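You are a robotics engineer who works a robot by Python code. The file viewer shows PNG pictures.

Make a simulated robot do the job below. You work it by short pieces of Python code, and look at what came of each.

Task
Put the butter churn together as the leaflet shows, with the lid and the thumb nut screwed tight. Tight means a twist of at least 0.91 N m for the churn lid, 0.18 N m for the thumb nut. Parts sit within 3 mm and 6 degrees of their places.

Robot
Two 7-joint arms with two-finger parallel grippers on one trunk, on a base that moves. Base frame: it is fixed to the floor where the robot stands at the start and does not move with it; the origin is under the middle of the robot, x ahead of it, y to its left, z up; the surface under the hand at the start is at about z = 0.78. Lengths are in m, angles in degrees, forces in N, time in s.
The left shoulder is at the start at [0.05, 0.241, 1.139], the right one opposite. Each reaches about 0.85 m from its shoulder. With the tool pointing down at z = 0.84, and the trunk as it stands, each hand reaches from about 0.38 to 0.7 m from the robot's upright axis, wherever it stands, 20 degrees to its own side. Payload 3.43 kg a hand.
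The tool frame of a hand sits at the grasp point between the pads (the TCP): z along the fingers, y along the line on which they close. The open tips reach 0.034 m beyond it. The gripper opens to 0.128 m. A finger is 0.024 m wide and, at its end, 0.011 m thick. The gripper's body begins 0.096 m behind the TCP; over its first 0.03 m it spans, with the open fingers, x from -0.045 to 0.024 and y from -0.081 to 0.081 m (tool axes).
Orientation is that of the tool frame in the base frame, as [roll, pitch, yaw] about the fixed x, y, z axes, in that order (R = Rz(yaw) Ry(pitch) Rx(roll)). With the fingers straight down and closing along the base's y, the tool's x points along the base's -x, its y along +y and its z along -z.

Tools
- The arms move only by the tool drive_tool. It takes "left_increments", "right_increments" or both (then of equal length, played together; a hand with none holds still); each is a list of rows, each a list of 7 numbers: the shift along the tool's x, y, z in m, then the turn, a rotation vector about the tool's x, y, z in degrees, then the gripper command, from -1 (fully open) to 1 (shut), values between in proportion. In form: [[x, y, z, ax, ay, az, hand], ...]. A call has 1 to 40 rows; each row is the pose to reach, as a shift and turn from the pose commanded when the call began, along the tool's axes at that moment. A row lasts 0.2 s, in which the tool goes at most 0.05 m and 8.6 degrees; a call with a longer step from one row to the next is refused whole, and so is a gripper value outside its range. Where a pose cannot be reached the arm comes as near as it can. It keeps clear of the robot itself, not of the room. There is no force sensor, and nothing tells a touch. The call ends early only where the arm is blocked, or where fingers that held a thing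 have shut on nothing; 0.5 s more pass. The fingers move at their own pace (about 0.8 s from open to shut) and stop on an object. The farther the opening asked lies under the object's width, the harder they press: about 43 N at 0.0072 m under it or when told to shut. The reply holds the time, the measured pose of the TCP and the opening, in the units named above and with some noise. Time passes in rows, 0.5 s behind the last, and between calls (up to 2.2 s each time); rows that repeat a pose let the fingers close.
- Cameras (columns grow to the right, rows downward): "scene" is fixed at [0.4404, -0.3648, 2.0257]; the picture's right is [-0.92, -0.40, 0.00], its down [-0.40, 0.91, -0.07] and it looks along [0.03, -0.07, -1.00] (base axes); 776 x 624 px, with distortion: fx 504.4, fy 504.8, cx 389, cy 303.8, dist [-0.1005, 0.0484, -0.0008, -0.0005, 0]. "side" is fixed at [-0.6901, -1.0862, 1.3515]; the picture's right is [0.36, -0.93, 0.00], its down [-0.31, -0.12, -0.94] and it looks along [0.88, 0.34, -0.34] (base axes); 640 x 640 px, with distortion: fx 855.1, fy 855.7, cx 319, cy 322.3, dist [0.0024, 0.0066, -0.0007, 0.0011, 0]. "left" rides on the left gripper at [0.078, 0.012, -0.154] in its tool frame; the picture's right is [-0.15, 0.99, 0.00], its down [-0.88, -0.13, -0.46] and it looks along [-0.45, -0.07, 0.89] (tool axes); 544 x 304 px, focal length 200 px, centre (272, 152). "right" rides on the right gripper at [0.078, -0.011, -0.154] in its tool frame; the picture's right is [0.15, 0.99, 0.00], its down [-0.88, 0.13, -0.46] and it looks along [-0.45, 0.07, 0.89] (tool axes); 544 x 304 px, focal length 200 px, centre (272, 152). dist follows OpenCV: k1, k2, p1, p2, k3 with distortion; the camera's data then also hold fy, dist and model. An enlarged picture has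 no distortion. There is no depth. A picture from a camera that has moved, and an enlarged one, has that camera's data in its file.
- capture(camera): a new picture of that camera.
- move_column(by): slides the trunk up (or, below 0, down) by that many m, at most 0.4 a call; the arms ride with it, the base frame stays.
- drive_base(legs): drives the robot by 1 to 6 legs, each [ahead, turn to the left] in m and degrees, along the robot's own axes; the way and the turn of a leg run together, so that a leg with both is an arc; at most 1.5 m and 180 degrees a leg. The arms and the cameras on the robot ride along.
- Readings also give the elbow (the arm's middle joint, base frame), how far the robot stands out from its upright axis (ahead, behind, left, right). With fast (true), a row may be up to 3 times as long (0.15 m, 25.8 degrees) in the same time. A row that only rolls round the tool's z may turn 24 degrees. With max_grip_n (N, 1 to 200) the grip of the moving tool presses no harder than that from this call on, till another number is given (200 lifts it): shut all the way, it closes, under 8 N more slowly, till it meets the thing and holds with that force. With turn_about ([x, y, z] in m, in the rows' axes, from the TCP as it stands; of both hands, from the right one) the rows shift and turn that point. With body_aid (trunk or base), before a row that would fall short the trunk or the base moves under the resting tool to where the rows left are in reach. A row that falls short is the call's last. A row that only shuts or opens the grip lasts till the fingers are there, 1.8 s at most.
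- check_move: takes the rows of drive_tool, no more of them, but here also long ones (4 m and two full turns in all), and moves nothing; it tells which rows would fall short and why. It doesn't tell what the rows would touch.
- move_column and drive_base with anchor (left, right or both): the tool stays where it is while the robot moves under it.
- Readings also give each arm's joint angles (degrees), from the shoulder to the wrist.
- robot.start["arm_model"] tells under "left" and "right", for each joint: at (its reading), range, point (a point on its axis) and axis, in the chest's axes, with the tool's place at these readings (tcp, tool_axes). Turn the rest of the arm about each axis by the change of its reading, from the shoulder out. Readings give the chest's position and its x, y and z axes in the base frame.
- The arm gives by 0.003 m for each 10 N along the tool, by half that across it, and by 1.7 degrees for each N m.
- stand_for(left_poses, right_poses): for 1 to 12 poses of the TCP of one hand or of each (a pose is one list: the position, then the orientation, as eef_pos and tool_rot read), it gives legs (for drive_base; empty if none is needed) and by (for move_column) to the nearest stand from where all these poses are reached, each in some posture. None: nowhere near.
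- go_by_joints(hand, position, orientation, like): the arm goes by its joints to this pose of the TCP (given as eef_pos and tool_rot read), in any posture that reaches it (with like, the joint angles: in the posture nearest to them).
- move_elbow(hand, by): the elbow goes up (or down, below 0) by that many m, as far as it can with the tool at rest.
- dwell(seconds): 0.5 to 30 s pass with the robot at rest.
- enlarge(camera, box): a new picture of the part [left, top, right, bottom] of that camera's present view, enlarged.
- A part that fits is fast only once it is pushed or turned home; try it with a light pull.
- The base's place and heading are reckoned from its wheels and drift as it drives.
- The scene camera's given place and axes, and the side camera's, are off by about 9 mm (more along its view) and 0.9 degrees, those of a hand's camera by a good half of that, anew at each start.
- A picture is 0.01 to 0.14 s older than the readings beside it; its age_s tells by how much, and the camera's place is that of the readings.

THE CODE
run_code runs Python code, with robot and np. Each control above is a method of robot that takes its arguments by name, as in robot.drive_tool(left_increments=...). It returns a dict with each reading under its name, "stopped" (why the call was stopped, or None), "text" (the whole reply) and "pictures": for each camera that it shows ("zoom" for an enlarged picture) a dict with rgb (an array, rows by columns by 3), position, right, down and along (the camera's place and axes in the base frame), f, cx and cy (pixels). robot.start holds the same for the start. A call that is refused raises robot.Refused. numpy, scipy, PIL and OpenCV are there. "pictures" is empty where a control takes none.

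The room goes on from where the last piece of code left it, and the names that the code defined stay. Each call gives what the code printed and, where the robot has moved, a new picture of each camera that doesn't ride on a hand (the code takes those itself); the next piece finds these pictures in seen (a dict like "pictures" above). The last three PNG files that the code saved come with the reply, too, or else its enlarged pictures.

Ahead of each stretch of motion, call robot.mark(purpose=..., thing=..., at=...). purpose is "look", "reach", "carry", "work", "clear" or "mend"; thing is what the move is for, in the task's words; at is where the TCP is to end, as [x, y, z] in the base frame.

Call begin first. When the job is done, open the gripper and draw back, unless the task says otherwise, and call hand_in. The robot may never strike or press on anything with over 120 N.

Request:
begin()

```text
The code runs in /workdir/runs/start0.
time_s: 0.0
left_eef_pos: [0.302, -0.0289, 1.1128]
left_tool_rot: [180.0, 0.0, -180.0]
left_opening: 0.1279
left_joint angles: [114.1, 7.0, -74.0, 99.2, -62.6, 103.3, -81.1]
left_elbow: [0.3296, 0.2623, 1.2707]
right_eef_pos: [0.3167, -0.4249, 1.0541]
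right_tool_rot: [179.9, 0.0, -179.8]
right_opening: 0.1283
right_joint angles: [16.1, 106.8, 2.8, 115.8, 113.3, -99.8, 25.8]
right_elbow: [0.0436, -0.5397, 1.229]
trunk travel left (down, up): [-0.31, 0.091]
robot x, y, heading: [0.001, -0.0017, -0.0]
stands out: [0.394, 0.28, 0.315, 0.606]
chest position: [-0.0009, -0.0003, 1.1397]
chest axes: [[1.0, 0.0, 0.0], [0.0, 1.0, 0.0], [0.0, 0.0, 1.0]]
at 0 s; pictures: scene, side
```

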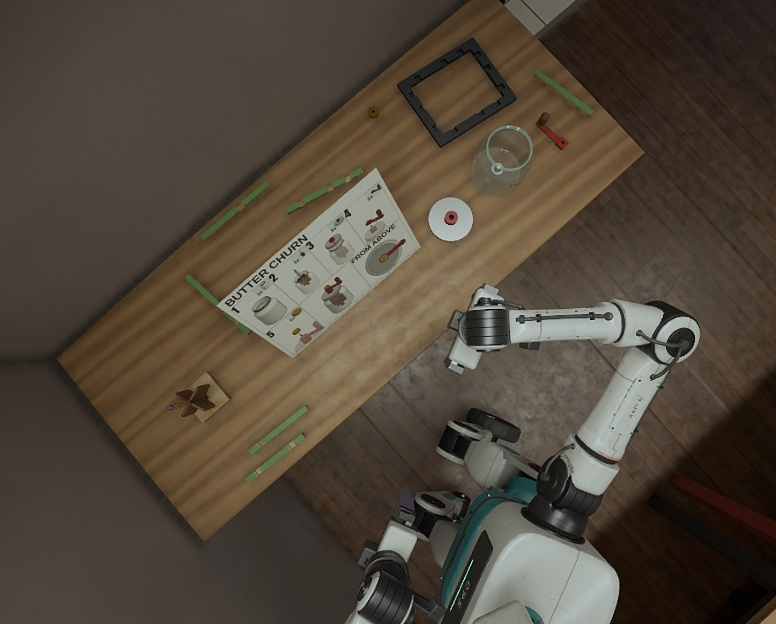

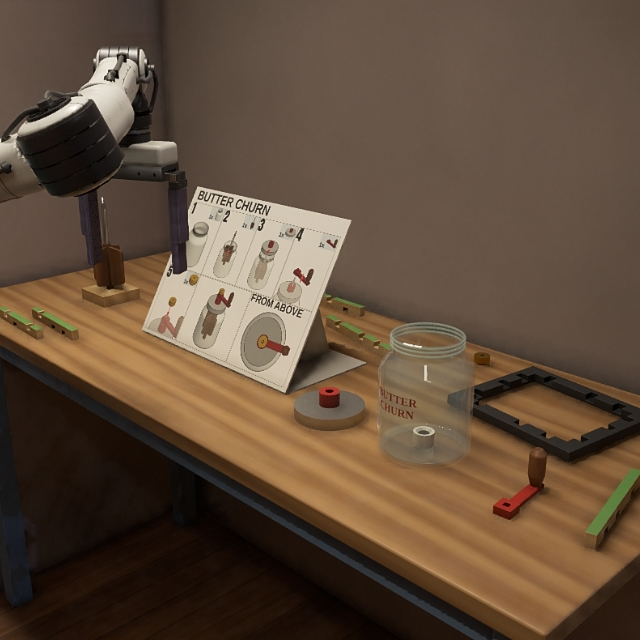

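```python
from PIL import Image
import cv2
print(robot.start.keys())
print(robot.start['text'])
print(robot.start['arm_model'])
for k,v in robot.start['pictures'].items():
    print(k,{a:b for a,b in v.items() if a!='rgb'})
r=robot.enlarge(camera='side',box=[135,175,365,405])
print({a:b for a,b in r['pictures']['zoom'].items() if a!='rgb'}, r['pictures']['zoom']['rgb'].shape)
r2=robot.enlarge(camera='scene',box=[210,160,430,365])
```

```text
dict_keys(['stopped', 'text', 'time_s', 'left_eef_pos', 'left_tool_rot', 'left_opening', 'left_joint angles', 'left_elbow', 'right_eef_pos', 'right_tool_rot', 'right_opening', 'right_joint angles', 'right_elbow', 'trunk travel left (down, up)', 'robot x, y, heading', 'stands out', 'chest position', 'chest axes', 'pictures', 'arm_model'])
time_s: 0.0
left_eef_pos: [0.302, -0.0289, 1.1128]
left_tool_rot: [180.0, 0.0, -180.0]
left_opening: 0.1279
left_joint angles: [114.1, 7.0, -74.0, 99.2, -62.6, 103.3, -81.1]
left_elbow: [0.3296, 0.2623, 1.2707]
right_eef_pos: [0.3167, -0.4249, 1.0541]
right_tool_rot: [179.9, 0.0, -179.8]
right_opening: 0.1283
right_joint angles: [16.1, 106.8, 2.8, 115.8, 113.3, -99.8, 25.8]
right_elbow: [0.0436, -0.5397, 1.229]
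trunk travel left (down, up): [-0.31, 0.091]
robot x, y, heading: [0.001, -0.0017, -0.0]
stands out: [0.394, 0.28, 0.315, 0.606]
chest position: [-0.0009, -0.0003, 1.1397]
chest axes: [[1.0, 0.0, 0.0], [0.0, 1.0, 0.0], [0.0, 0.0, 1.0]]
{'left': {'at': [114.09, 7.03, -73.99, 99.23, -62.59, 103.31, -81.09], 'range': [[-66.0, 170.0], [-23.0, 147.0], [-147.0, 147.0], [2.0, 144.0], [-164.0, 164.0], [-115.0, 115.0], [-172.0, 172.0]], 'point': [[0.05, 0.1768, 0.0], [0.05, 0.2412, 0.0], [0.1343, 0.2525, 0.0377], [0.3308, 0.26, 0.1316], [0.3342, 0.1671, 0.1627], [0.3035, -0.029, 0.2098], [0.3035, -0.0291, 0.1548]], 'axis': [[0.0, -1.0, 0.0], [-0.4081, 0.0, 0.9129], [-0.9061, -0.1224, -0.4051], [0.4231, -0.2737, -0.8637], [0.1505, 0.9613, -0.2309], [0.988, -0.1546, 0.0], [0.0001, 0.0007, 1.0]], 'slides': [False, False, False, False, False, False, False], 'tcp': [0.3035, -0.0292, -0.0262], 'tool_axes': [[-1.0, -0.0003, 0.0001], [-0.0003, 1.0, -0.0007], [-0.0001, -0.0007, -1.0]]}, 'right': {'at': [16.13, 106.75, 2.8, 115.78, 113.3, -99.77, 25.76], 'range': [[-66.0, 170.0], [-23.0, 147.0], [-147.0, 147.0], [2.0, 144.0], [-164.0, 164.0], [-115.0, 115.0], [-172.0, 172.0]], 'point': [[0.05, -0.1767, 0.0], [0.05, -0.2411, 0.0], [0.0426, -0.3302, 0.0257], [0.0441, -0.5377, 0.0923], [0.1361, -0.5136, 0.1164], [0.317, -0.4261, 0.1511], [0.317, -0.4261, 0.0961]], 'axis': [[0.0, -1.0, 0.0], [-0.9606, 0.0, -0.2778], [-0.0801, -0.9576, 0.2769], [-0.3127, 0.2879, 0.9052], [0.8871, 0.4292, 0.17], [0.4356, -0.9001, -0.0002], [0.0001, 0.0003, -1.0]], 'slides': [False, False, False, False, False, False, False], 'tcp': [0.317, -0.426, -0.0849], 'tool_axes': [[-1.0, -0.0011, -0.0001], [-0.0011, 1.0, 0.0003], [0.0001, 0.0003, -1.0]]}}
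scene {'position': array([ 0.4404, -0.3648,  2.0257]), 'right': array([-0.9152, -0.4029,  0.    ]), 'down': array([-0.4018,  0.9128, -0.0732]), 'along': array([ 0.0295, -0.067 , -0.9973]), 'f': 504.4, 'cx': 389.0, 'cy': 303.8, 'fy': 504.8, 'dist': array([-0.1005,  0.0484, -0.0008, -0.0005,  0.    ]), 'model': 'radial', 'age_s': 0.028}
right {'position': array([ 0.2402, -0.4379,  1.2082]), 'right': array([-1.481e-01,  9.890e-01, -3.000e-04]), 'down': array([0.8797, 0.1319, 0.4569]), 'along': array([ 0.4519,  0.0674, -0.8895]), 'f': 199.7, 'cx': 272.0, 'cy': 152.0, 'age_s': 0.048}
left {'position': array([ 0.227 , -0.0168,  1.2661]), 'right': array([ 0.1464,  0.9893, -0.0018]), 'down': array([ 0.8807, -0.1295,  0.4555]), 'along': array([ 0.4504, -0.0683, -0.8902]), 'f': 199.7, 'cx': 272.0, 'cy': 152.0, 'age_s': 0.025}
side {'position': array([-0.6901, -1.0862,  1.3515]), 'right': array([ 0.3598, -0.933 ,  0.    ]), 'down': array([-0.3141, -0.1211, -0.9416]), 'along': array([ 0.8786,  0.3388, -0.3366]), 'f': 855.1, 'cx': 319.0, 'cy': 322.3, 'fy': 855.7, 'dist': array([ 0.0024,  0.0066, -0.0007,  0.0011,  0.    ]), 'model': 'radial', 'age_s': 0.048}
{'position': array([-0.6901, -1.0862,  1.3515]), 'right': array([ 0.3598, -0.933 ,  0.    ]), 'down': array([-0.3141, -0.1211, -0.9416]), 'along': array([ 0.8786,  0.3388, -0.3366]), 'f': 2378.8, 'cx': 512.1, 'cy': 409.5, 'age_s': 0.048} (640, 640, 3)
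at 0 s; pictures: 002_zoom.png, 003_zoom.png
```

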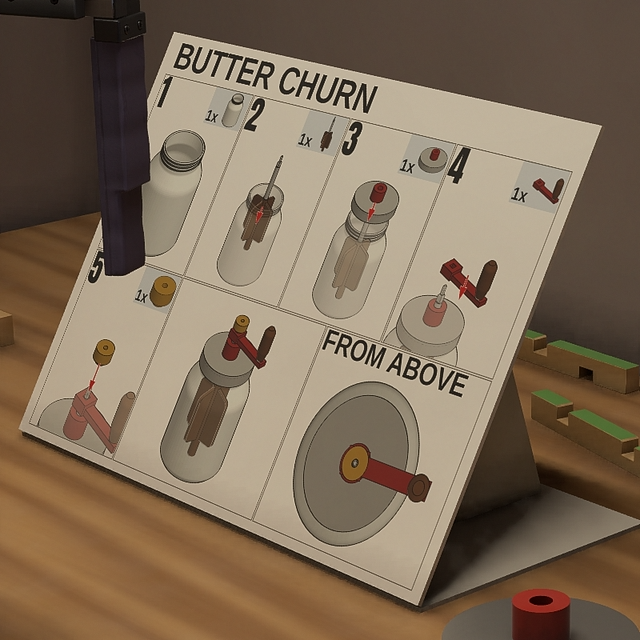

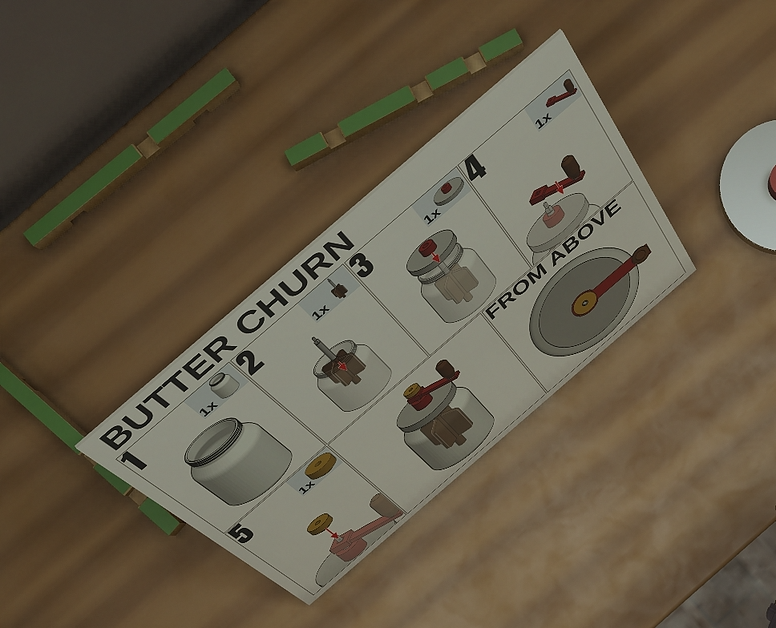

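```python
Z={}
def zoom(cam,box,name=None):
    r=robot.enlarge(camera=cam,box=[int(b) for b in box]); p=r['pictures']['zoom']
    if name: Z[name]=p
    return p
zoom('side',[200,220,320,340],'l1')
zoom('side',[140,255,260,375],'l2')
zoom('side',[270,210,350,320],'l3')
```

```text
at 0 s; pictures: 004_zoom.png, 005_zoom.png, 006_zoom.png
```

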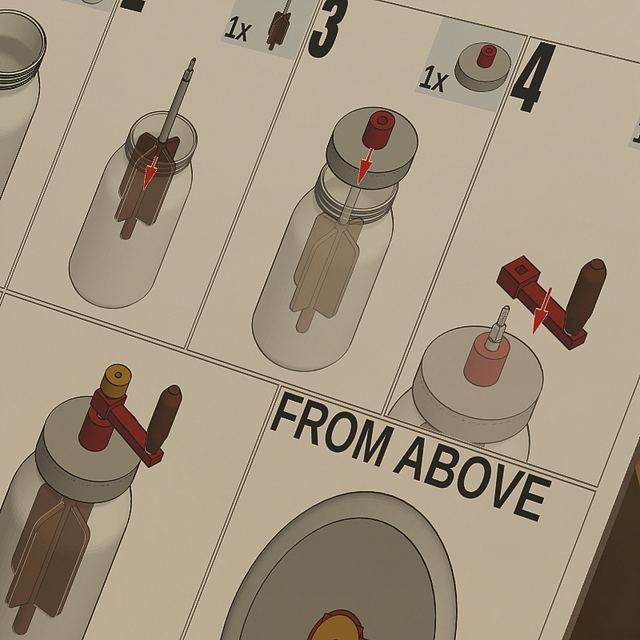

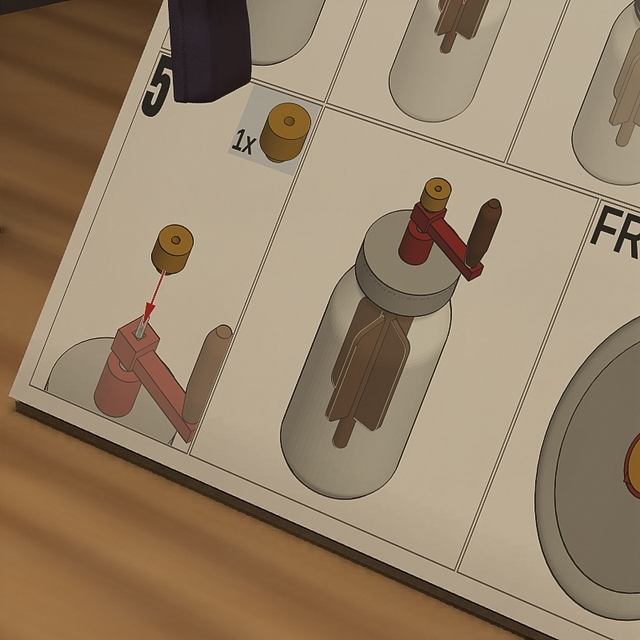

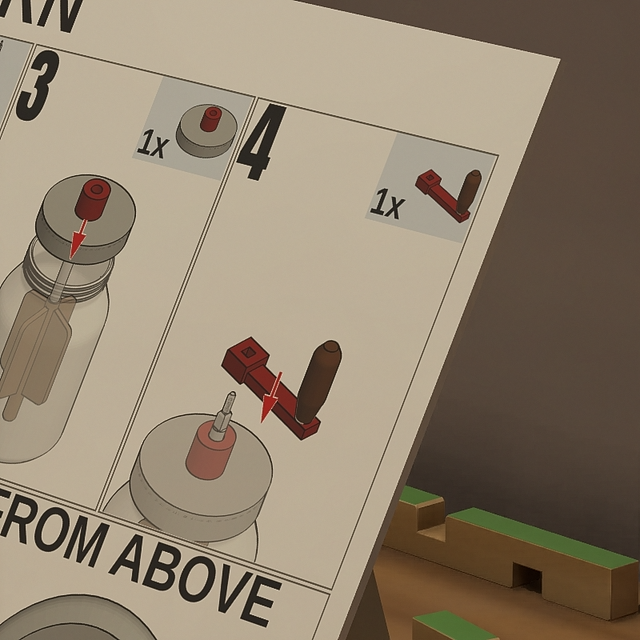

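```python
zoom('side',[50,190,170,310],'s_dash')
zoom('side',[345,310,505,470],'s_jar')
zoom('side',[465,425,575,535],'s_crank')
```

```text
at 0 s; pictures: 007_zoom.png, 008_zoom.png, 009_zoom.png
```

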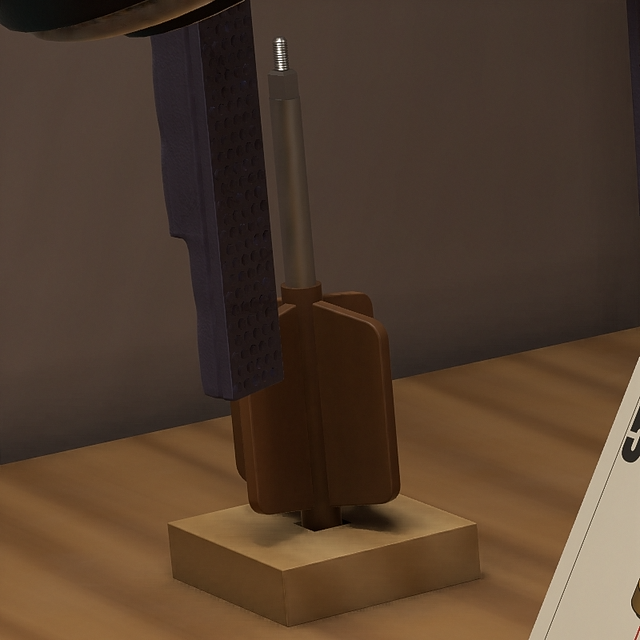

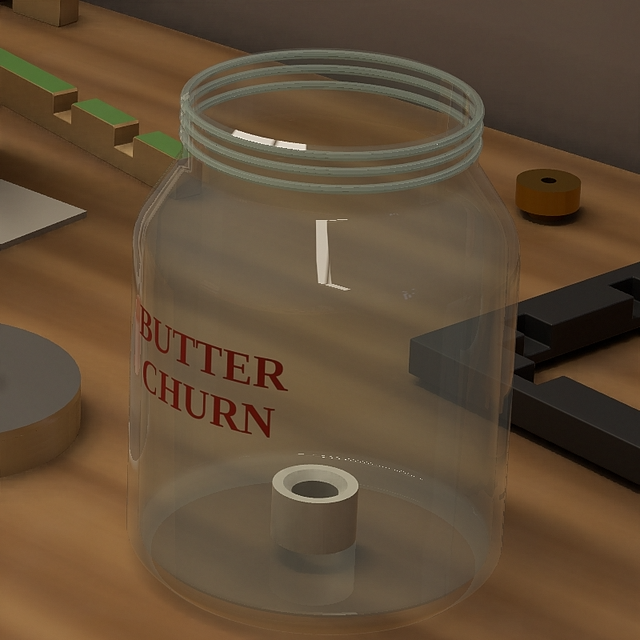

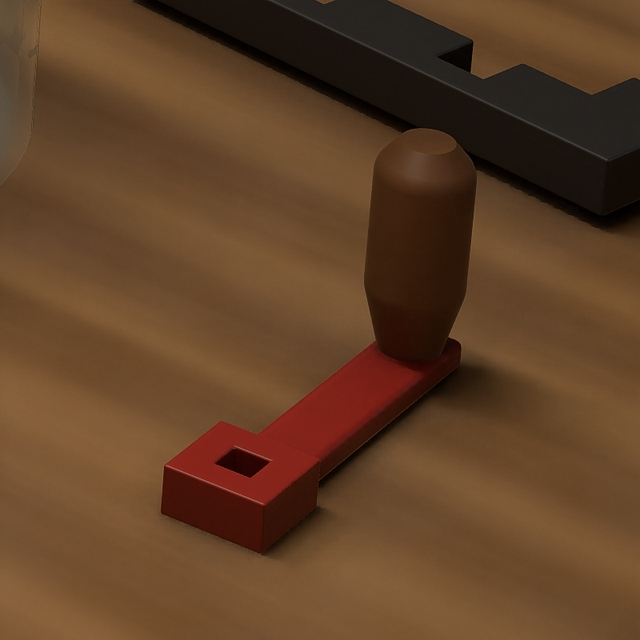

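```python
zoom('scene',[135,350,264,454],'t_dash')
zoom('scene',[460,100,589,204],'t_jar')
zoom('scene',[390,166,519,270],'t_lid')
```

```text
at 0 s; pictures: 010_zoom.png, 011_zoom.png, 012_zoom.png
```

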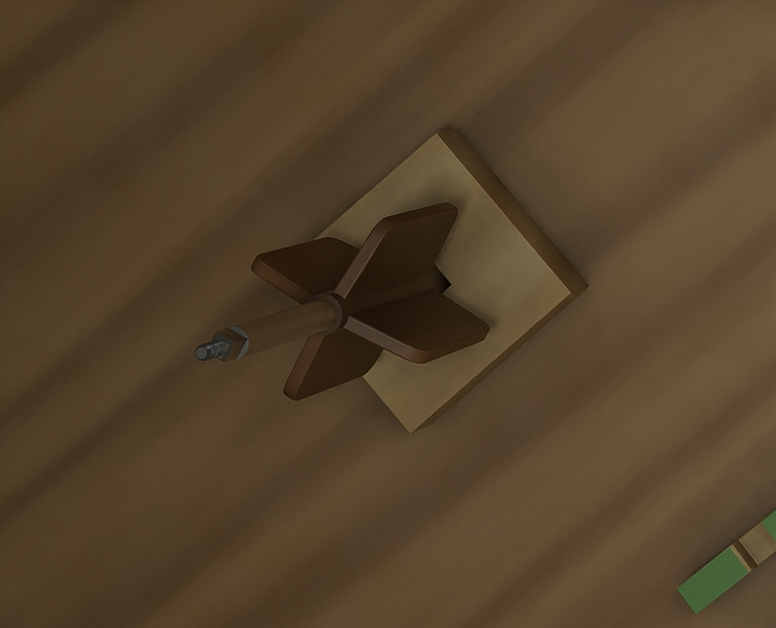

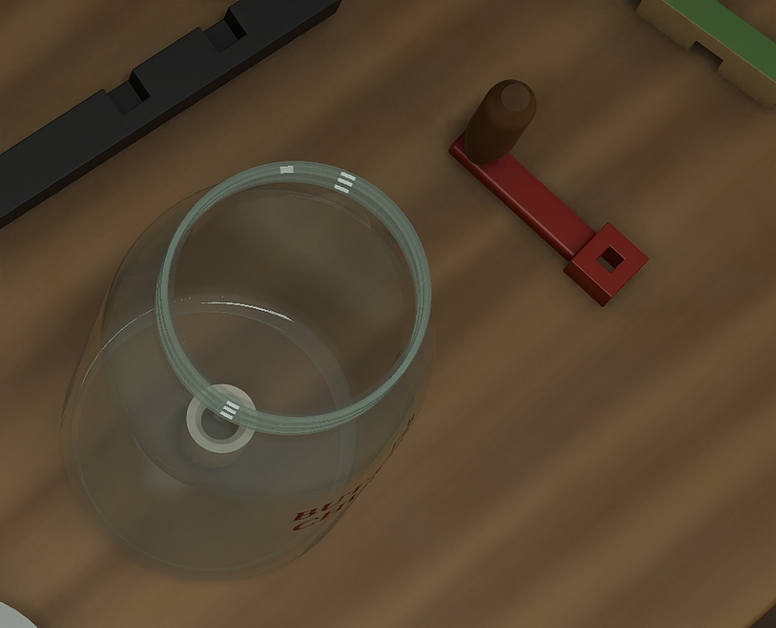

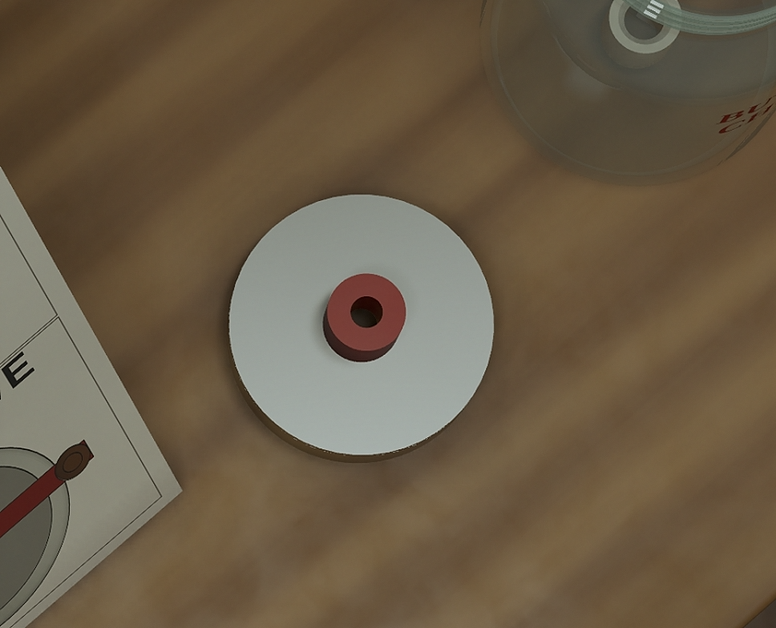

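```python
zoom('scene',[320,60,449,164],'t_nut')
zoom('side',[430,305,536,411],'s_nut')
zoom('side',[277,355,383,461],'s_lid')
```

```text
at 0 s; pictures: 013_zoom.png, 014_zoom.png, 015_zoom.png
```

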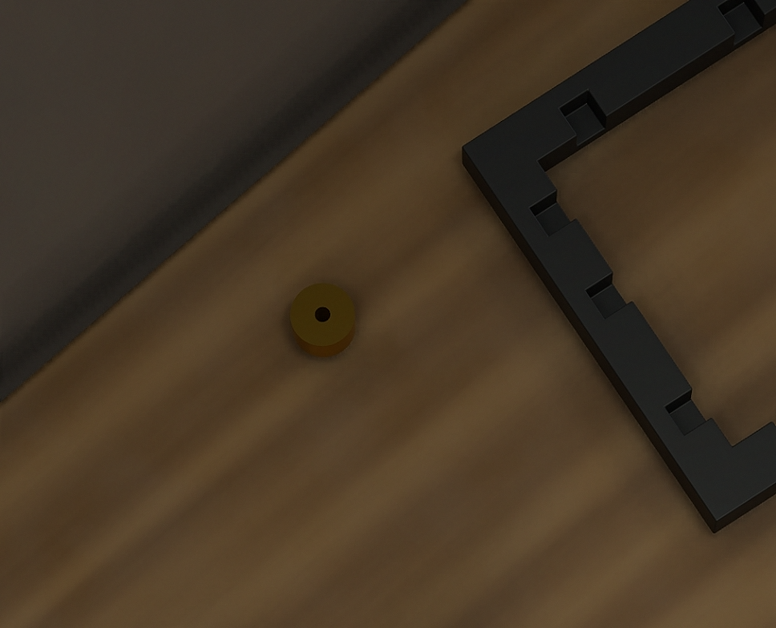

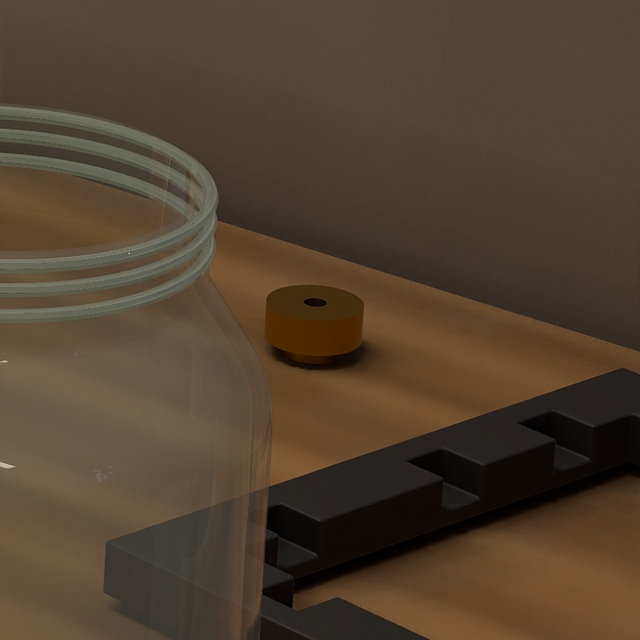

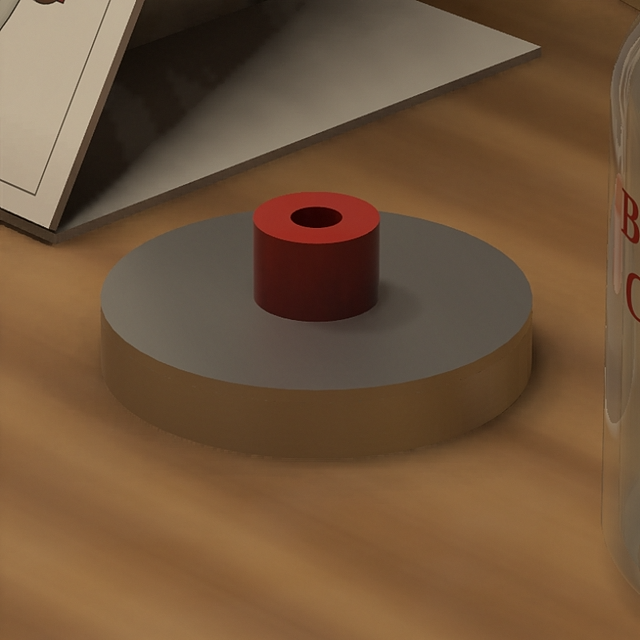

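```python
from scipy.spatial.transform import Rotation as Rot
from scipy.optimize import least_squares
np.set_printoptions(precision=4,suppress=True,linewidth=160)
def ray(p,uv):
    u,v=uv
    fy=p.get('fy',p['f'])
    if 'dist' in p and p.get('dist') is not None:
        K=np.array([[p['f'],0,p['cx']],[0,fy,p['cy']],[0,0,1]])
        x,y=cv2.undistortPoints(np.array([[[u,v]]],float),K,np.array(p['dist'],float))[0,0]
    else:
        x=(u-p['cx'])/p['f']; y=(v-p['cy'])/fy
    d=x*np.array(p['right'])+y*np.array(p['down'])+np.array(p['along'])
    return np.array(p['position'],float),d/np.linalg.norm(d)
def proj(p,X):
    X=np.atleast_2d(X)-np.array(p['position'])
    x=X@np.array(p['right']);y=X@np.array(p['down']);z=X@np.array(p['along'])
    x=x/z;y=y/z
    if 'dist' in p and p.get('dist') is not None:
        k1,k2,p1,p2,k3=p['dist'];r2=x*x+y*y;c=1+k1*r2+k2*r2**2+k3*r2**3
        x,y=x*c+2*p1*x*y+p2*(r2+2*x*x),y*c+p1*(r2+2*y*y)+2*p2*x*y
    return np.stack([p['f']*x+p['cx'],p.get('fy',p['f'])*y+p['cy']],1).squeeze()
def onz(p,uv,z):
    o,d=ray(p,uv);return o+d*(z-o[2])/d[2]
def tri(*obs):
    A=np.zeros((3,3));b=np.zeros(3);rs=[ray(p,uv) for p,uv in obs]
    for o,d in rs:
        M=np.eye(3)-np.outer(d,d);A+=M;b+=M@o
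    X=np.linalg.solve(A,b)
    return X,[round(float(np.linalg.norm(np.cross(X-o,d))),4) for o,d in rs]
pairs={'dashtip':(('t_dash',(203,353)),('s_dash',(279,38))),
'socket':(('t_jar',(221,418)),('s_jar',(315,484))),
'jarmouth':(('t_jar',(297,291)),('s_jar',(333,102))),
'crankhole':(('t_jar',(611,259)),('s_crank',(243,462))),
'knobtop':(('t_jar',(515,97)),('s_crank',(430,141))),
'lidhole':(('t_lid',(366.5,312)),('s_lid',(316,217))),
'nut':(('t_nut',(322.5,314)),('s_nut',(315,302))),
'blk1':(('t_dash',(412,432)),('s_dash',(168,523))),
'blk2':(('t_dash',(572,292)),('s_dash',(284,571))),
'blk3':(('t_dash',(436,131)),('s_dash',(477,524))),
}
for k,(a,b) in pairs.items(): print(k,*tri((Z[a[0]],a[1]),(Z[b[0]],b[1])))
S=robot.start['pictures']
for uv in [(57,358),(205,542),(645,152),(500,0),(218,305),(295,357),(421,244),(376,168)]: print(uv,onz(S['scene'],uv,0.78))
for c in ['left','right']:
    p=robot.capture(camera=c)['pictures'][c]; Z[c+'0']=p
    Image.fromarray(p['rgb']).resize((1088,608),Image.LANCZOS).save(c+'.png')
```

```text
dashtip [ 0.7937 -0.0433  0.9984] [0.0107, 0.0107]
socket [ 0.3608 -0.8497  0.8152] [0.0131, 0.0131]
jarmouth [ 0.3629 -0.8487  0.9559] [0.0126, 0.0126]
crankhole [ 0.2338 -0.9862  0.8027] [0.0138, 0.0138]
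knobtop [ 0.3047 -1.0109  0.8472] [0.0138, 0.0138]
lidhole [ 0.4168 -0.6885  0.825 ] [0.012, 0.012]
nut [ 0.7043 -0.8649  0.803 ] [0.013, 0.013]
blk1 [0.7679 0.0111 0.8018] [0.0111, 0.0111]
blk2 [ 0.7313 -0.0688  0.8021] [0.0108, 0.0108]
blk3 [ 0.8119 -0.106   0.8025] [0.0115, 0.0115]
(57, 358) [1.1956 0.0195 0.78  ]
(205, 542) [0.6552 0.274  0.78  ]
(645, 152) [ 0.0246 -1.0817  0.78  ]
(500, 0) [ 0.5333 -1.3167  0.78  ]
(218, 305) [ 0.8676 -0.2732  0.78  ]
(295, 357) [ 0.6366 -0.2346  0.78  ]
(421, 244) [ 0.4643 -0.618   0.78  ]
(376, 168) [ 0.6469 -0.7519  0.78  ]
at 0 s; pictures: left.png, right.png
```

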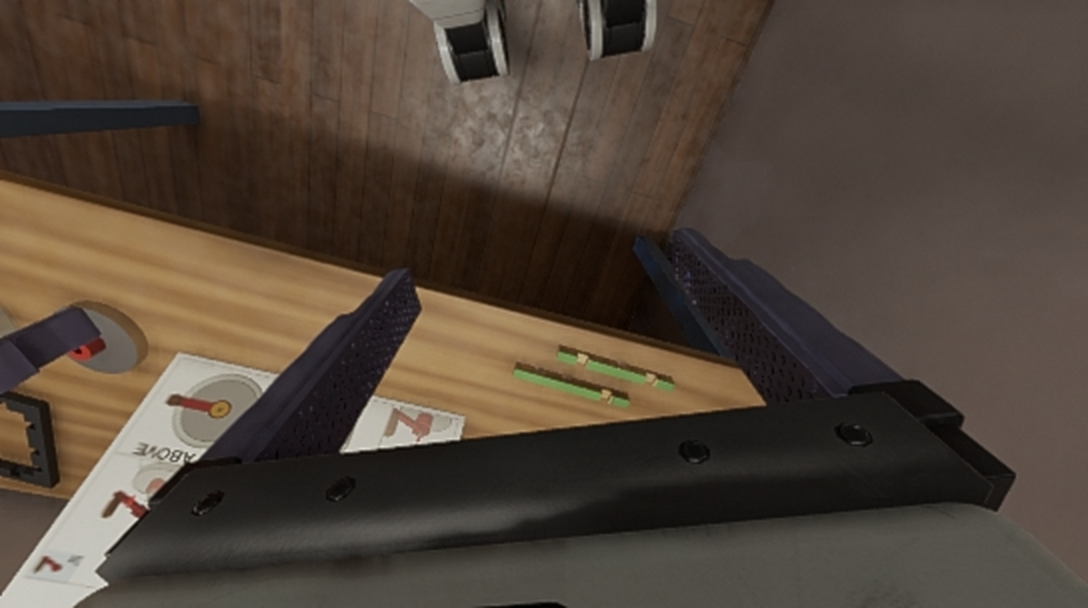

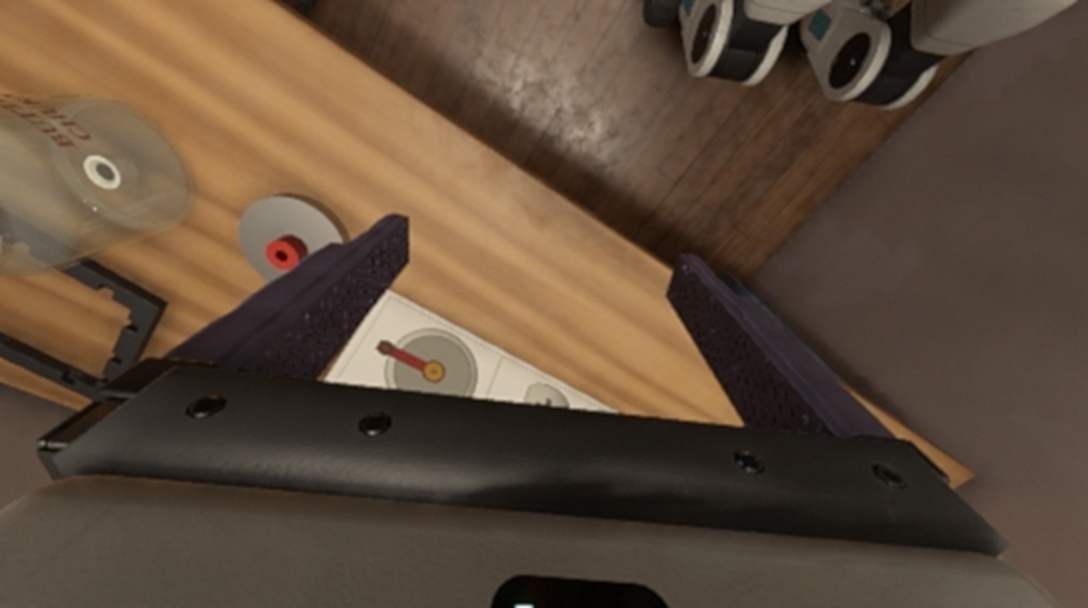

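```python
zoom('scene',[390,28,540,149],'t_frame')
zoom('side',[440,330,640,530],'s_frame')
zoom('side',[70,160,200,290],'s_fing')
```

```text
at 0 s; pictures: 018_zoom.png, 019_zoom.png, 020_zoom.png
```

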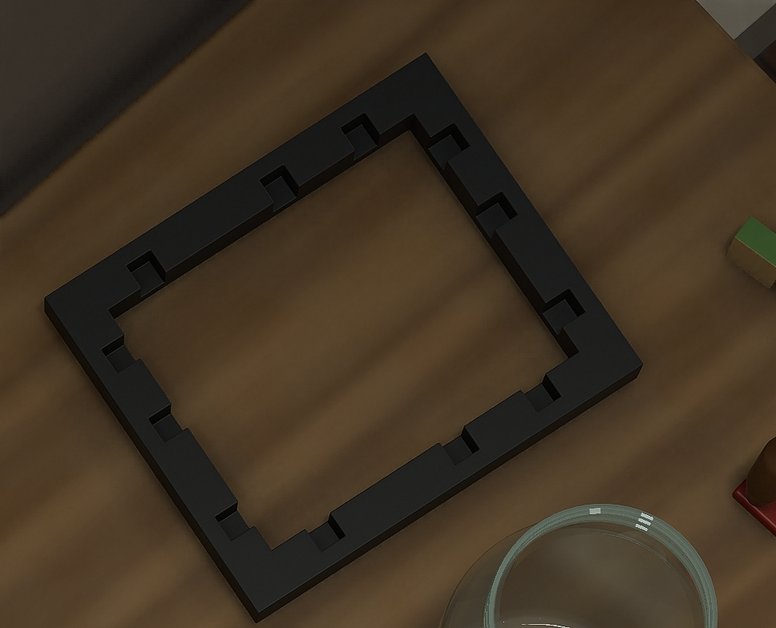

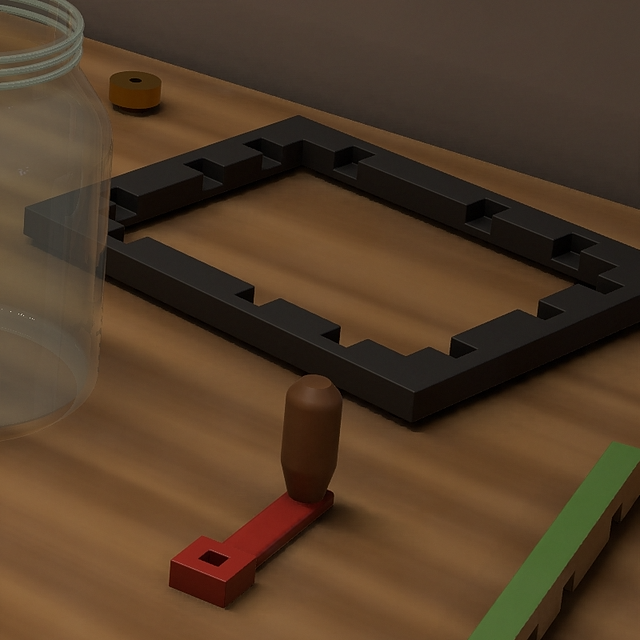

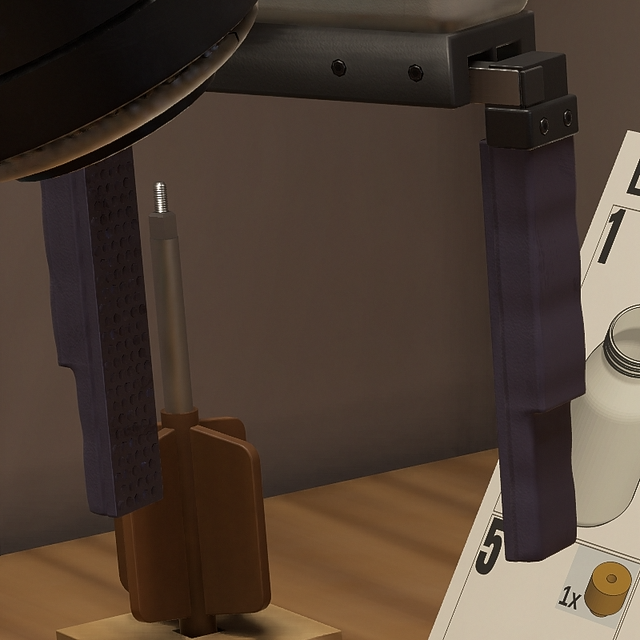

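```python
Z['s_leaf']=r['pictures']['zoom']; Z['t_leaf']=r2['pictures']['zoom']
zoom('scene',[215,392,344,496],'t_stk')
zoom('side',[0,270,106,376],'s_stk')
zoom('left',[240,150,360,217],'l_stk')
```

```text
at 0 s; pictures: 021_zoom.png, 022_zoom.png, 023_zoom.png
```

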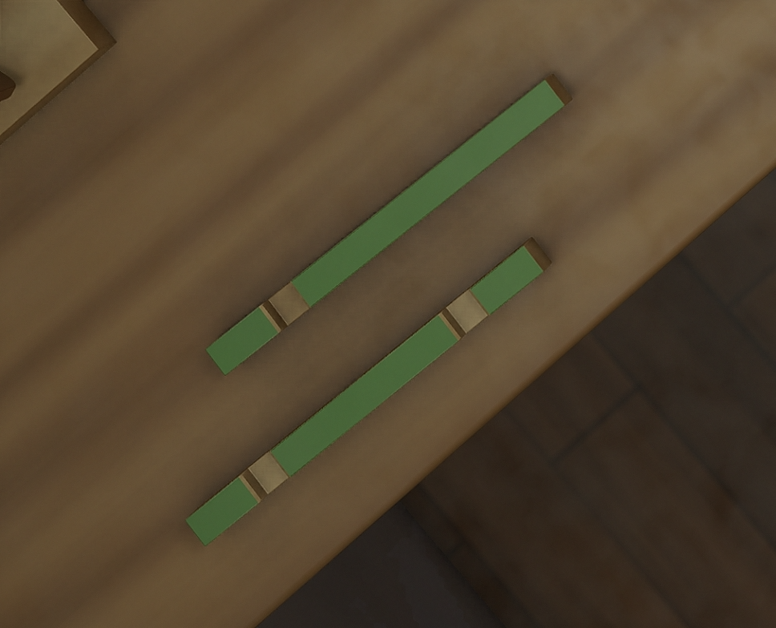

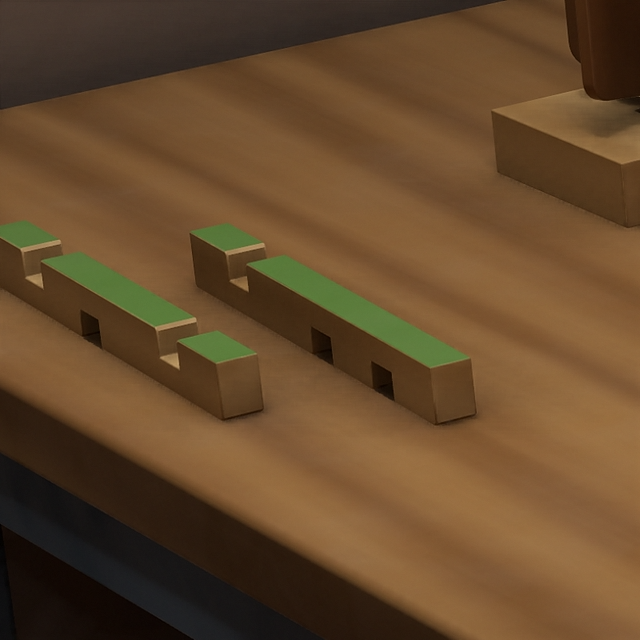

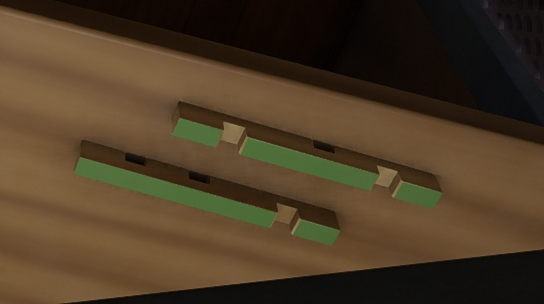

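```python
zoom('right',[20,55,220,167],'r_a')
zoom('right',[180,85,380,197],'r_b')
zoom('left',[180,90,380,202],'l_b')
```

```text
at 0 s; pictures: 024_zoom.png, 025_zoom.png, 026_zoom.png
```

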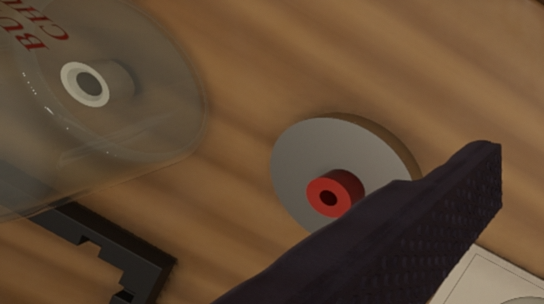

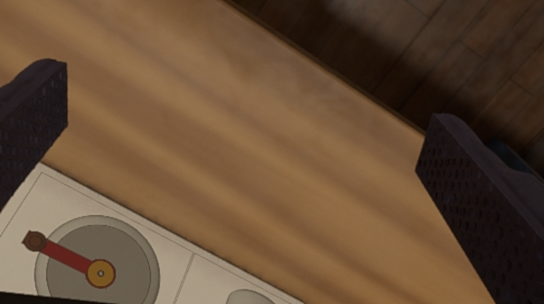

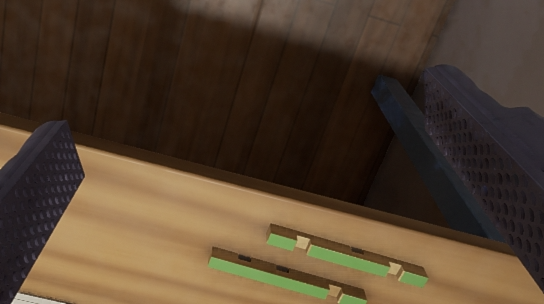

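```python
CAM={'t':'scene','s':'side','l':'left','r':'right'}
CORR={c:np.zeros(6) for c in CAM.values()}
def fixp(p,c):
    R=np.stack([p['right'],p['down'],p['along']],1)
    U,_,Vt=np.linalg.svd(R);R=U@Vt
    R2=R@Rot.from_rotvec(c[3:]).as_matrix()
    q={k:v for k,v in p.items()}
    q['position']=np.array(p['position'])+R@c[:3];q['right'],q['down'],q['along']=R2.T
    return q
def Rm(rpy): return Rot.from_euler('xyz',rpy,degrees=True).as_matrix()
OBS={k:list(v) for k,v in pairs.items() if k!='jarmouth'}
OBS['socket'].append(('r_a',(85,84)));OBS['lidhole'].append(('r_a',(328,197.5)))
OBS.update({
'fA':[('t_frame',(45,298)),('t_nut',(463,148)),('s_frame',(298,115)),('s_nut',(622,368))],
'fB':[('t_frame',(257,611)),('s_frame',(24,208)),('s_nut',(106,543))],
'fC':[('t_frame',(642,364)),('s_frame',(413,392)),('s_crank',(608,161))],
'lTL':[('s_leaf',(174,32)),('t_leaf',(76,446))],'lTR':[('s_leaf',(601,125)),('t_leaf',(561,30))],
'lBR':[('s_leaf',(420,606)),('t_leaf',(695,269))],'lBL':[('s_leaf',(20,431)),('t_leaf',(309,604))],
'lN':[('s_leaf',(354.5,463)),('t_leaf',(584.5,304)),('r_b',(101,273.5)),('left0',(110,204.5))],
'A1':[('t_stk',(546,80)),('s_stk',(470,360)),('l_stk',(75,173))],
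'A2':[('t_stk',(564,104)),('s_stk',(430,368)),('l_stk',(80,157))],
'A3':[('t_stk',(206,351)),('s_stk',(228,224)),('l_stk',(333,245))],
'A4':[('t_stk',(225,375)),('s_stk',(191,232)),('l_stk',(339,230))],
'B1':[('t_stk',(525,245)),('s_stk',(257,353)),('l_stk',(173,134))],
'B2':[('t_stk',(543,269)),('s_stk',(217,362)),('l_stk',(179,118))],
})
OBS['blk1'].append(('s_stk',(492,110)));OBS['blk2'].append(('s_stk',(624,165)))
st=robot.start
def toolpt(st,h,x): return np.array(st[h+'_eef_pos'])+Rm(st[h+'_tool_rot'])@np.array(x)
KNOWN=[]
for h,x,obs in [('right',[.012,.064,.034],[('s_fing',(115,516)),('r_b',(433,114))]),('right',[-.012,.064,.034],[('s_fing',(163,497)),('r_b',(416,171))]),
 ('right',[.012,-.064,.034],[('s_fing',(505,560)),('r_b',(66,63))]),('right',[-.012,-.064,.034],[('r_b',(67,126))]),
 ('left',[.012,-.064,.034],[('l_b',(68,122))]),('left',[-.012,-.064,.034],[('l_b',(84,177))]),('left',[.012,.064,.034],[('l_b',(423,72))]),('left',[-.012,.064,.034],[('l_b',(427,131))])]:
    for o in obs: KNOWN.append((toolpt(st,h,x),)+o)
names=list(OBS)
X0=np.array([tri(*[(Z[a],uv) for a,uv in OBS[k]])[0] for k in names])
cams=list(CORR)
levels=[['fA','fB','fC'],['A1','A2','A3','A4','B1','B2'],['blk1','blk2','blk3'],['lTL','lTR'],['lBL','lBR']]
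def res(x,verbose=False):
    C={c:x[6*i:6*i+6] for i,c in enumerate(cams)};X=x[24:].reshape(-1,3);out=[]
    P={a:fixp(Z[a],C[CAM[a[0]]]) for a in used}
    for k,Xk in zip(names,X):
        for a,uv in OBS[k]:
            e=proj(P[a],Xk)-uv;out+=list(e/(1.2 if a[0] in 'st' else 2.0))
            if verbose: print(k,a,e.round(1),end='; ')
    for Xk,a,uv in KNOWN:
        e=proj(P[a],Xk)-uv;out+=list(e/3.0)
        if verbose: print('K',a,e.round(1),end='; ')
    for c in cams:
        s=1 if c in('scene','side') else .55
        out+=list(C[c][:3]/(np.array([.005,.005,.008])*s))+list(C[c][3:]/np.radians(.55*s))
    for L in levels:
        z=np.array([X[names.index(k)][2] for k in L]);out+=list((z-z.mean())/.0004)
    return np.array(out)
used=set(a for k in OBS for a,_ in OBS[k])|set(k[1] for k in KNOWN)
sol=least_squares(res,np.r_[np.zeros(24),X0.ravel()],x_scale=0.01)
res(sol.x,True);print()
for i,c in enumerate(cams): CORR[c]=sol.x[6*i:6*i+6];print(c,CORR[c][:3],np.degrees(CORR[c][3:]))
PT=dict(zip(names,sol.x[24:].reshape(-1,3)))
cov=np.linalg.inv(sol.jac.T@sol.jac);sd=np.sqrt(np.diag(cov))[24:].reshape(-1,3)
for k,s in zip(PT,sd): print(k,PT[k],s)
for a in ['right0','r_a','r_b']: print(Z[a]['position'],Z[a]['along'],Z[a]['cx'],Z[a]['cy'],Z[a]['f'])
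```

```text
dashtip t_dash [-0. -0.]; dashtip s_dash [-0.  0.]; socket t_jar [-0.1  0.2]; socket s_jar [ 0.2 -0.1]; socket r_a [ 0.2 -0.5]; crankhole t_jar [-0.   0.4]; crankhole s_crank [ 0.2 -0.1]; knobtop t_jar [ 0.  -0.1]; knobtop s_crank [-0.1  0. ]; lidhole t_lid [-0.  -0.9]; lidhole s_lid [-0.5  0.1]; lidhole r_a [0.1 0.1]; nut t_nut [ 0.  -0.2]; nut s_nut [-0.1  0.1]; blk1 t_dash [-0.1  0.6]; blk1 s_dash [0.2 0.3]; blk1 s_stk [0.3 0.4]; blk2 t_dash [-0.1 -0.8]; blk2 s_dash [-0.1  0.1]; blk2 s_stk [-0.6 -0.3]; blk3 t_dash [0.2 0.5]; blk3 s_dash [ 0.5 -0.5]; fA t_frame [ 0.2 -0. ]; fA t_nut [-0. -1.]; fA s_frame [-0.3  0.1]; fA s_nut [-0.5  0.2]; fB t_frame [0.2 1.5]; fB s_frame [ 0.9 -0.5]; fB s_nut [ 0.3 -0.4]; fC t_frame [-0.4  0.6]; fC s_frame [1.5 0.5]; fC s_crank [-0.6 -0. ]; lTL s_leaf [ 1.  -0.2]; lTL t_leaf [0.1 0.9]; lTR s_leaf [0.1 0. ]; lTR t_leaf [-0.   0.1]; lBR s_leaf [-0.7  0.5]; lBR t_leaf [-0.3 -1. ]; lBL s_leaf [-0.1 -0.5]; lBL t_leaf [ 0.2 -0.1]; lN s_leaf [-0.6  0.2]; lN t_leaf [ 0.2 -0.9]; lN r_b [0.4 0.8]; lN left0 [0.4 0. ]; A1 t_stk [ 0.  -0.5]; A1 s_stk [-0.5 -0.8]; A1 l_stk [-1.  -0.5]; A2 t_stk [0.4 0.7]; A2 s_stk [ 0.6 -0.2]; A2 l_stk [0.5 0.2]; A3 t_stk [-0.3 -0.8]; A3 s_stk [-0.8 -0.2]; A3 l_stk [-1.  -0.1]; A4 t_stk [ 0.1 -0.3]; A4 s_stk [-0.1  0. ]; A4 l_stk [0.8 0.5]; B1 t_stk [-0.3  0.1]; B1 s_stk [-0.1  0.7]; B1 l_stk [-1.   0.7]; B2 t_stk [0.1 1. ]; B2 s_stk [0.8 0.7]; B2 l_stk [0.5 0.6]; K s_fing [2.5 0.6]; K r_b [-0.3 -0.8]; K s_fing [ 1.8 -1. ]; K r_b [-2.4  2.1]; K s_fing [-3.4 -0.9]; K r_b [ 1.4 -1.1]; K r_b [1.  1.3]; K l_b [ 0.2 -1.9]; K l_b [3.1 0.6]; K l_b [ 1.2 -2.8]; K l_b [-2.6  1.1]; 
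scene [ 0.0023  0.0062 -0.0007] [-0.6225 -0.8439  0.1017]
side [ 0.0037 -0.0023  0.0006] [0.0928 0.0485 0.3021]
left [ 0.001  -0.003   0.0032] [-0.2143 -0.1514  0.1284]
right [0.0015 0.0042 0.0092] [-0.2649  0.1475  0.1136]
dashtip [ 0.8063 -0.0299  1.0026] [0.0026 0.0017 0.0013]
socket [ 0.3717 -0.8384  0.8074] [0.0017 0.0018 0.0014]
crankhole [ 0.2439 -0.9755  0.7924] [0.002  0.0022 0.0015]
knobtop [ 0.3142 -1.0013  0.8377] [0.002  0.0023 0.0014]
lidhole [ 0.4283 -0.6762  0.8195] [0.0015 0.0014 0.0012]
nut [ 0.7166 -0.8554  0.795 ] [0.0021 0.0022 0.0018]
blk1 [0.7831 0.0284 0.8036] [0.0027 0.0018 0.0015]
blk2 [ 0.746  -0.0524  0.8033] [0.0025 0.0016 0.0015]
blk3 [ 0.8271 -0.0899  0.8033] [0.0026 0.0017 0.0015]
fA [ 0.6901 -0.9462  0.7976] [0.0022 0.0025 0.0017]
fB [ 0.5247 -0.8377  0.7975] [0.0018 0.0019 0.0015]
fC [ 0.396  -1.0344  0.7978] [0.0021 0.0024 0.0016]
lTL [ 0.7845 -0.2701  1.0438] [0.0023 0.0015 0.0012]
lTR [ 0.6066 -0.6481  1.0438] [0.0018 0.0016 0.0012]
lBR [ 0.4702 -0.5856  0.7839] [0.0017 0.0014 0.0014]
lBL [ 0.6478 -0.2067  0.7837] [0.0021 0.0014 0.0014]
lN [ 0.5367 -0.5153  0.8397] [0.0017 0.0012 0.0014]
A1 [ 0.5705 -0.1148  0.7993] [0.0019 0.0013 0.0013]
A2 [ 0.5592 -0.1085  0.7995] [0.0019 0.0013 0.0013]
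A3 [0.6542 0.0435 0.7995] [0.0024 0.0017 0.0014]
A4 [0.6426 0.0493 0.7995] [0.0024 0.0017 0.0014]
B1 [ 0.5506 -0.0494  0.7997] [0.002  0.0014 0.0013]
B2 [ 0.5394 -0.0432  0.7997] [0.002  0.0014 0.0013]
[ 0.2402 -0.4379  1.2082] [ 0.4519  0.0674 -0.8895] 272.0 152.0 199.7
[ 0.2402 -0.4379  1.2082] [ 0.4519  0.0674 -0.8895] 684.6 263.3 542.1
[ 0.2402 -0.4379  1.2082] [ 0.4519  0.0674 -0.8895] 250.3 181.9 542.1
at 0 s; pictures: none, as the robot has not moved
```

```python
def C(name): return fixp(Z[name],CORR[CAM[name[0]]])
def rz(p,uv,axy):
    # nearest approach of a ray to a vertical axis: signed radius, height
    o,d=ray(p,uv);h=d[:2];t=(np.array(axy[:2])-o[:2])@h/(h@h);X=o+d*t
    n=np.array([h[1],-h[0]])/np.linalg.norm(h)
    return round(float((X[:2]-axy[:2])@n),4),round(float(X[2]),4)
def show(p,name,pts=(),circ=(),box=None,sc=1,gain=1.0,lines=()):
    im=np.clip(255*(p['rgb']/255.)**(1/gain),0,255).astype(np.uint8)
    if box is None: box=[0,0,im.shape[1],im.shape[0]]
    im=im[box[1]:box[3],box[0]:box[2]]
    im=cv2.resize(im,None,fx=sc,fy=sc,interpolation=cv2.INTER_CUBIC)
    def T(X): return ((np.atleast_2d(proj(p,X))-box[:2]+.5)*sc-.5)
    for X in pts:
        u=T(X)[0];cv2.drawMarker(im,(int(round(u[0])),int(round(u[1]))),(0,255,255),cv2.MARKER_CROSS,9,1)
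    for cc in circ:
        c,r_=cc[:2];R=cc[2] if len(cc)>2 else np.eye(3)
        a=np.linspace(0,2*np.pi,60);U=T(np.array(c)+r_*np.stack([np.cos(a),np.sin(a),0*a],1)@R.T)
        for u in U: cv2.circle(im,(int(round(u[0])),int(round(u[1]))),0,(0,255,0),1)
    for a,b in lines:
        U=T(np.array([a,b]));cv2.line(im,tuple(int(round(x)) for x in U[0]),tuple(int(round(x)) for x in U[1]),(255,255,0),1)
    Image.fromarray(im).save(name+'.png')
p=C('s_jar');J=PT['socket']
for n,uv in dict(bodyL=(127,400),bodyR=(513,400),bodyL2=(131,260),bodyR2=(520,270),shL=(141,208),shR=(507,215),neckL=(180,163),neckR=(477,165),rimL=(181,97),rimR=(485,108),sockL=(272,484),sockR=(358,484),sockinL=(292,489),sockinR=(338,489),sockbot=(272,540),botL=(132,555)).items(): print(n,rz(p,uv,J))
print(tri((C('t_jar'),(297,291)),(p,(333,102))))
p=C('s_lid');L=PT['lidhole']
for n,uv in dict(topL=(100,300),topR=(533,300),botL=(103,365),botR=(530,365),hubL=(253,217),hubR=(380,217),hubbot=(254,296),hL=(291,217),hR=(341,217)).items(): print('lid',n,rz(p,uv,L))
p=C('s_dash');D=PT['dashtip']
for n,uv in dict(thL=(274,55),thR=(287,55),sqtopL=(268,74),sqtopR=(297,73),sqbotL=(271,99),sqbotR=(300,98),shL=(285,280),shR=(315,280),woodL=(281,287),woodR=(322,287),padtop=(385,325),padbot=(398,495),pinL=(301,515),pinR=(339,515)).items(): print('dash',n,rz(p,uv,D))
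p=C('s_nut');N=PT['nut']
for n,uv in dict(tL=(266,302),tR=(364,304),bL=(265,337),bR=(362,339),cL=(288,357),cR=(338,359),hL=(304,302),hR=(326,302)).items(): print('nut',n,rz(p,uv,N))
p=C('s_crank');q=C('t_jar')
for n,a,b in [('c1',(164,466),(605,299)),('c2',(264,504),(648,259)),('c3',(319,459),(609,223)),('c4',(222,421),(568,262))]: print(n,*tri((p,a),(q,b)))
for uv in [(217,463),(252,477),(270,461),(235,447)]: print('hole',onz(p,uv,0.7924))
K=PT['knobtop']
for n,uv in dict(L=(373,175),R=(476,180),L2=(364,280),R2=(467,288),L3=(377,345),R3=(446,350)).items(): print('knob',n,rz(p,uv,K))
print('hub bottom',rz(p,(262,553),onz(p,(264,504),.7924)))
q=C('t_dash')
for uv in [(385,222),(420,357),(289,394),(255,263)]: print('pad',onz(q,uv,0.885))
```

```text
bodyL (-0.0663, 0.8378)
bodyR (0.0662, 0.8455)
bodyL2 (-0.0659, 0.8908)
bodyR2 (0.0659, 0.8939)
shL (-0.0629, 0.91)
shR (0.0605, 0.9135)
neckL (-0.05, 0.9266)
neckR (0.0496, 0.9306)
rimL (-0.0502, 0.9506)
rimR (0.0512, 0.9512)
sockL (-0.015, 0.8065)
sockR (0.0148, 0.8083)
sockinL (-0.008, 0.8049)
sockinR (0.008, 0.8059)
sockbot (-0.0143, 0.7845)
botL (-0.0635, 0.7772)
(array([ 0.372 , -0.8389,  0.95  ]), [0.0002, 0.0002])
lid topL (-0.0546, 0.7977)
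lid topR (0.055, 0.7978)
lid botL (-0.0541, 0.7796)
lid botR (0.0545, 0.7797)
lid hubL (-0.0157, 0.8196)
lid hubR (0.0162, 0.8197)
lid hubbot (-0.0156, 0.7978)
lid hL (-0.0062, 0.8196)
lid hR (0.0064, 0.8196)
dash thL (-0.0025, 0.996)
dash thR (0.0025, 0.9957)
dash sqtopL (-0.0054, 0.9886)
dash sqtopR (0.0057, 0.9884)
dash sqbotL (-0.0052, 0.9786)
dash sqbotR (0.006, 0.9784)
dash shL (-0.0062, 0.9053)
dash shR (0.0055, 0.9045)
dash woodL (-0.0079, 0.9026)
dash woodR (0.008, 0.9015)
dash padtop (0.0313, 0.8843)
dash padbot (0.0307, 0.8128)
dash pinL (-0.0083, 0.8073)
dash pinR (0.0067, 0.806)
nut tL (-0.0139, 0.794)
nut tR (0.014, 0.7955)
nut bL (-0.0136, 0.7831)
nut bR (0.0141, 0.7846)
nut cL (-0.0067, 0.7773)
nut cR (0.0076, 0.7778)
nut hL (-0.0031, 0.7948)
nut hR (0.0032, 0.7953)
c1 [ 0.2394 -0.9595  0.7904] [0.0003, 0.0003]
c2 [ 0.2294 -0.9821  0.7922] [0.0, 0.0]
c3 [ 0.2509 -0.9902  0.7922] [0.0, 0.0]
c4 [ 0.2604 -0.9681  0.7912] [0.0004, 0.0004]
hole [ 0.2415 -0.9704  0.7924]
hole [ 0.2386 -0.9782  0.7924]
hole [ 0.2462 -0.9807  0.7924]
hole [ 0.2492 -0.9729  0.7924]
knob L (-0.0113, 0.8278)
knob R (0.0104, 0.8297)
knob L2 (-0.0113, 0.8018)
knob R2 (0.0107, 0.8031)
knob L3 (-0.0073, 0.786)
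knob R3 (0.0075, 0.7871)
hub bottom (0.0004, 0.7807)
pad [ 0.8046 -0.0676  0.885 ]
pad [ 0.7695 -0.0254  0.885 ]
pad [0.8108 0.0087 0.885 ]
pad [ 0.845  -0.0322  0.885 ]
at 0 s; pictures: none, as the robot has not moved
```

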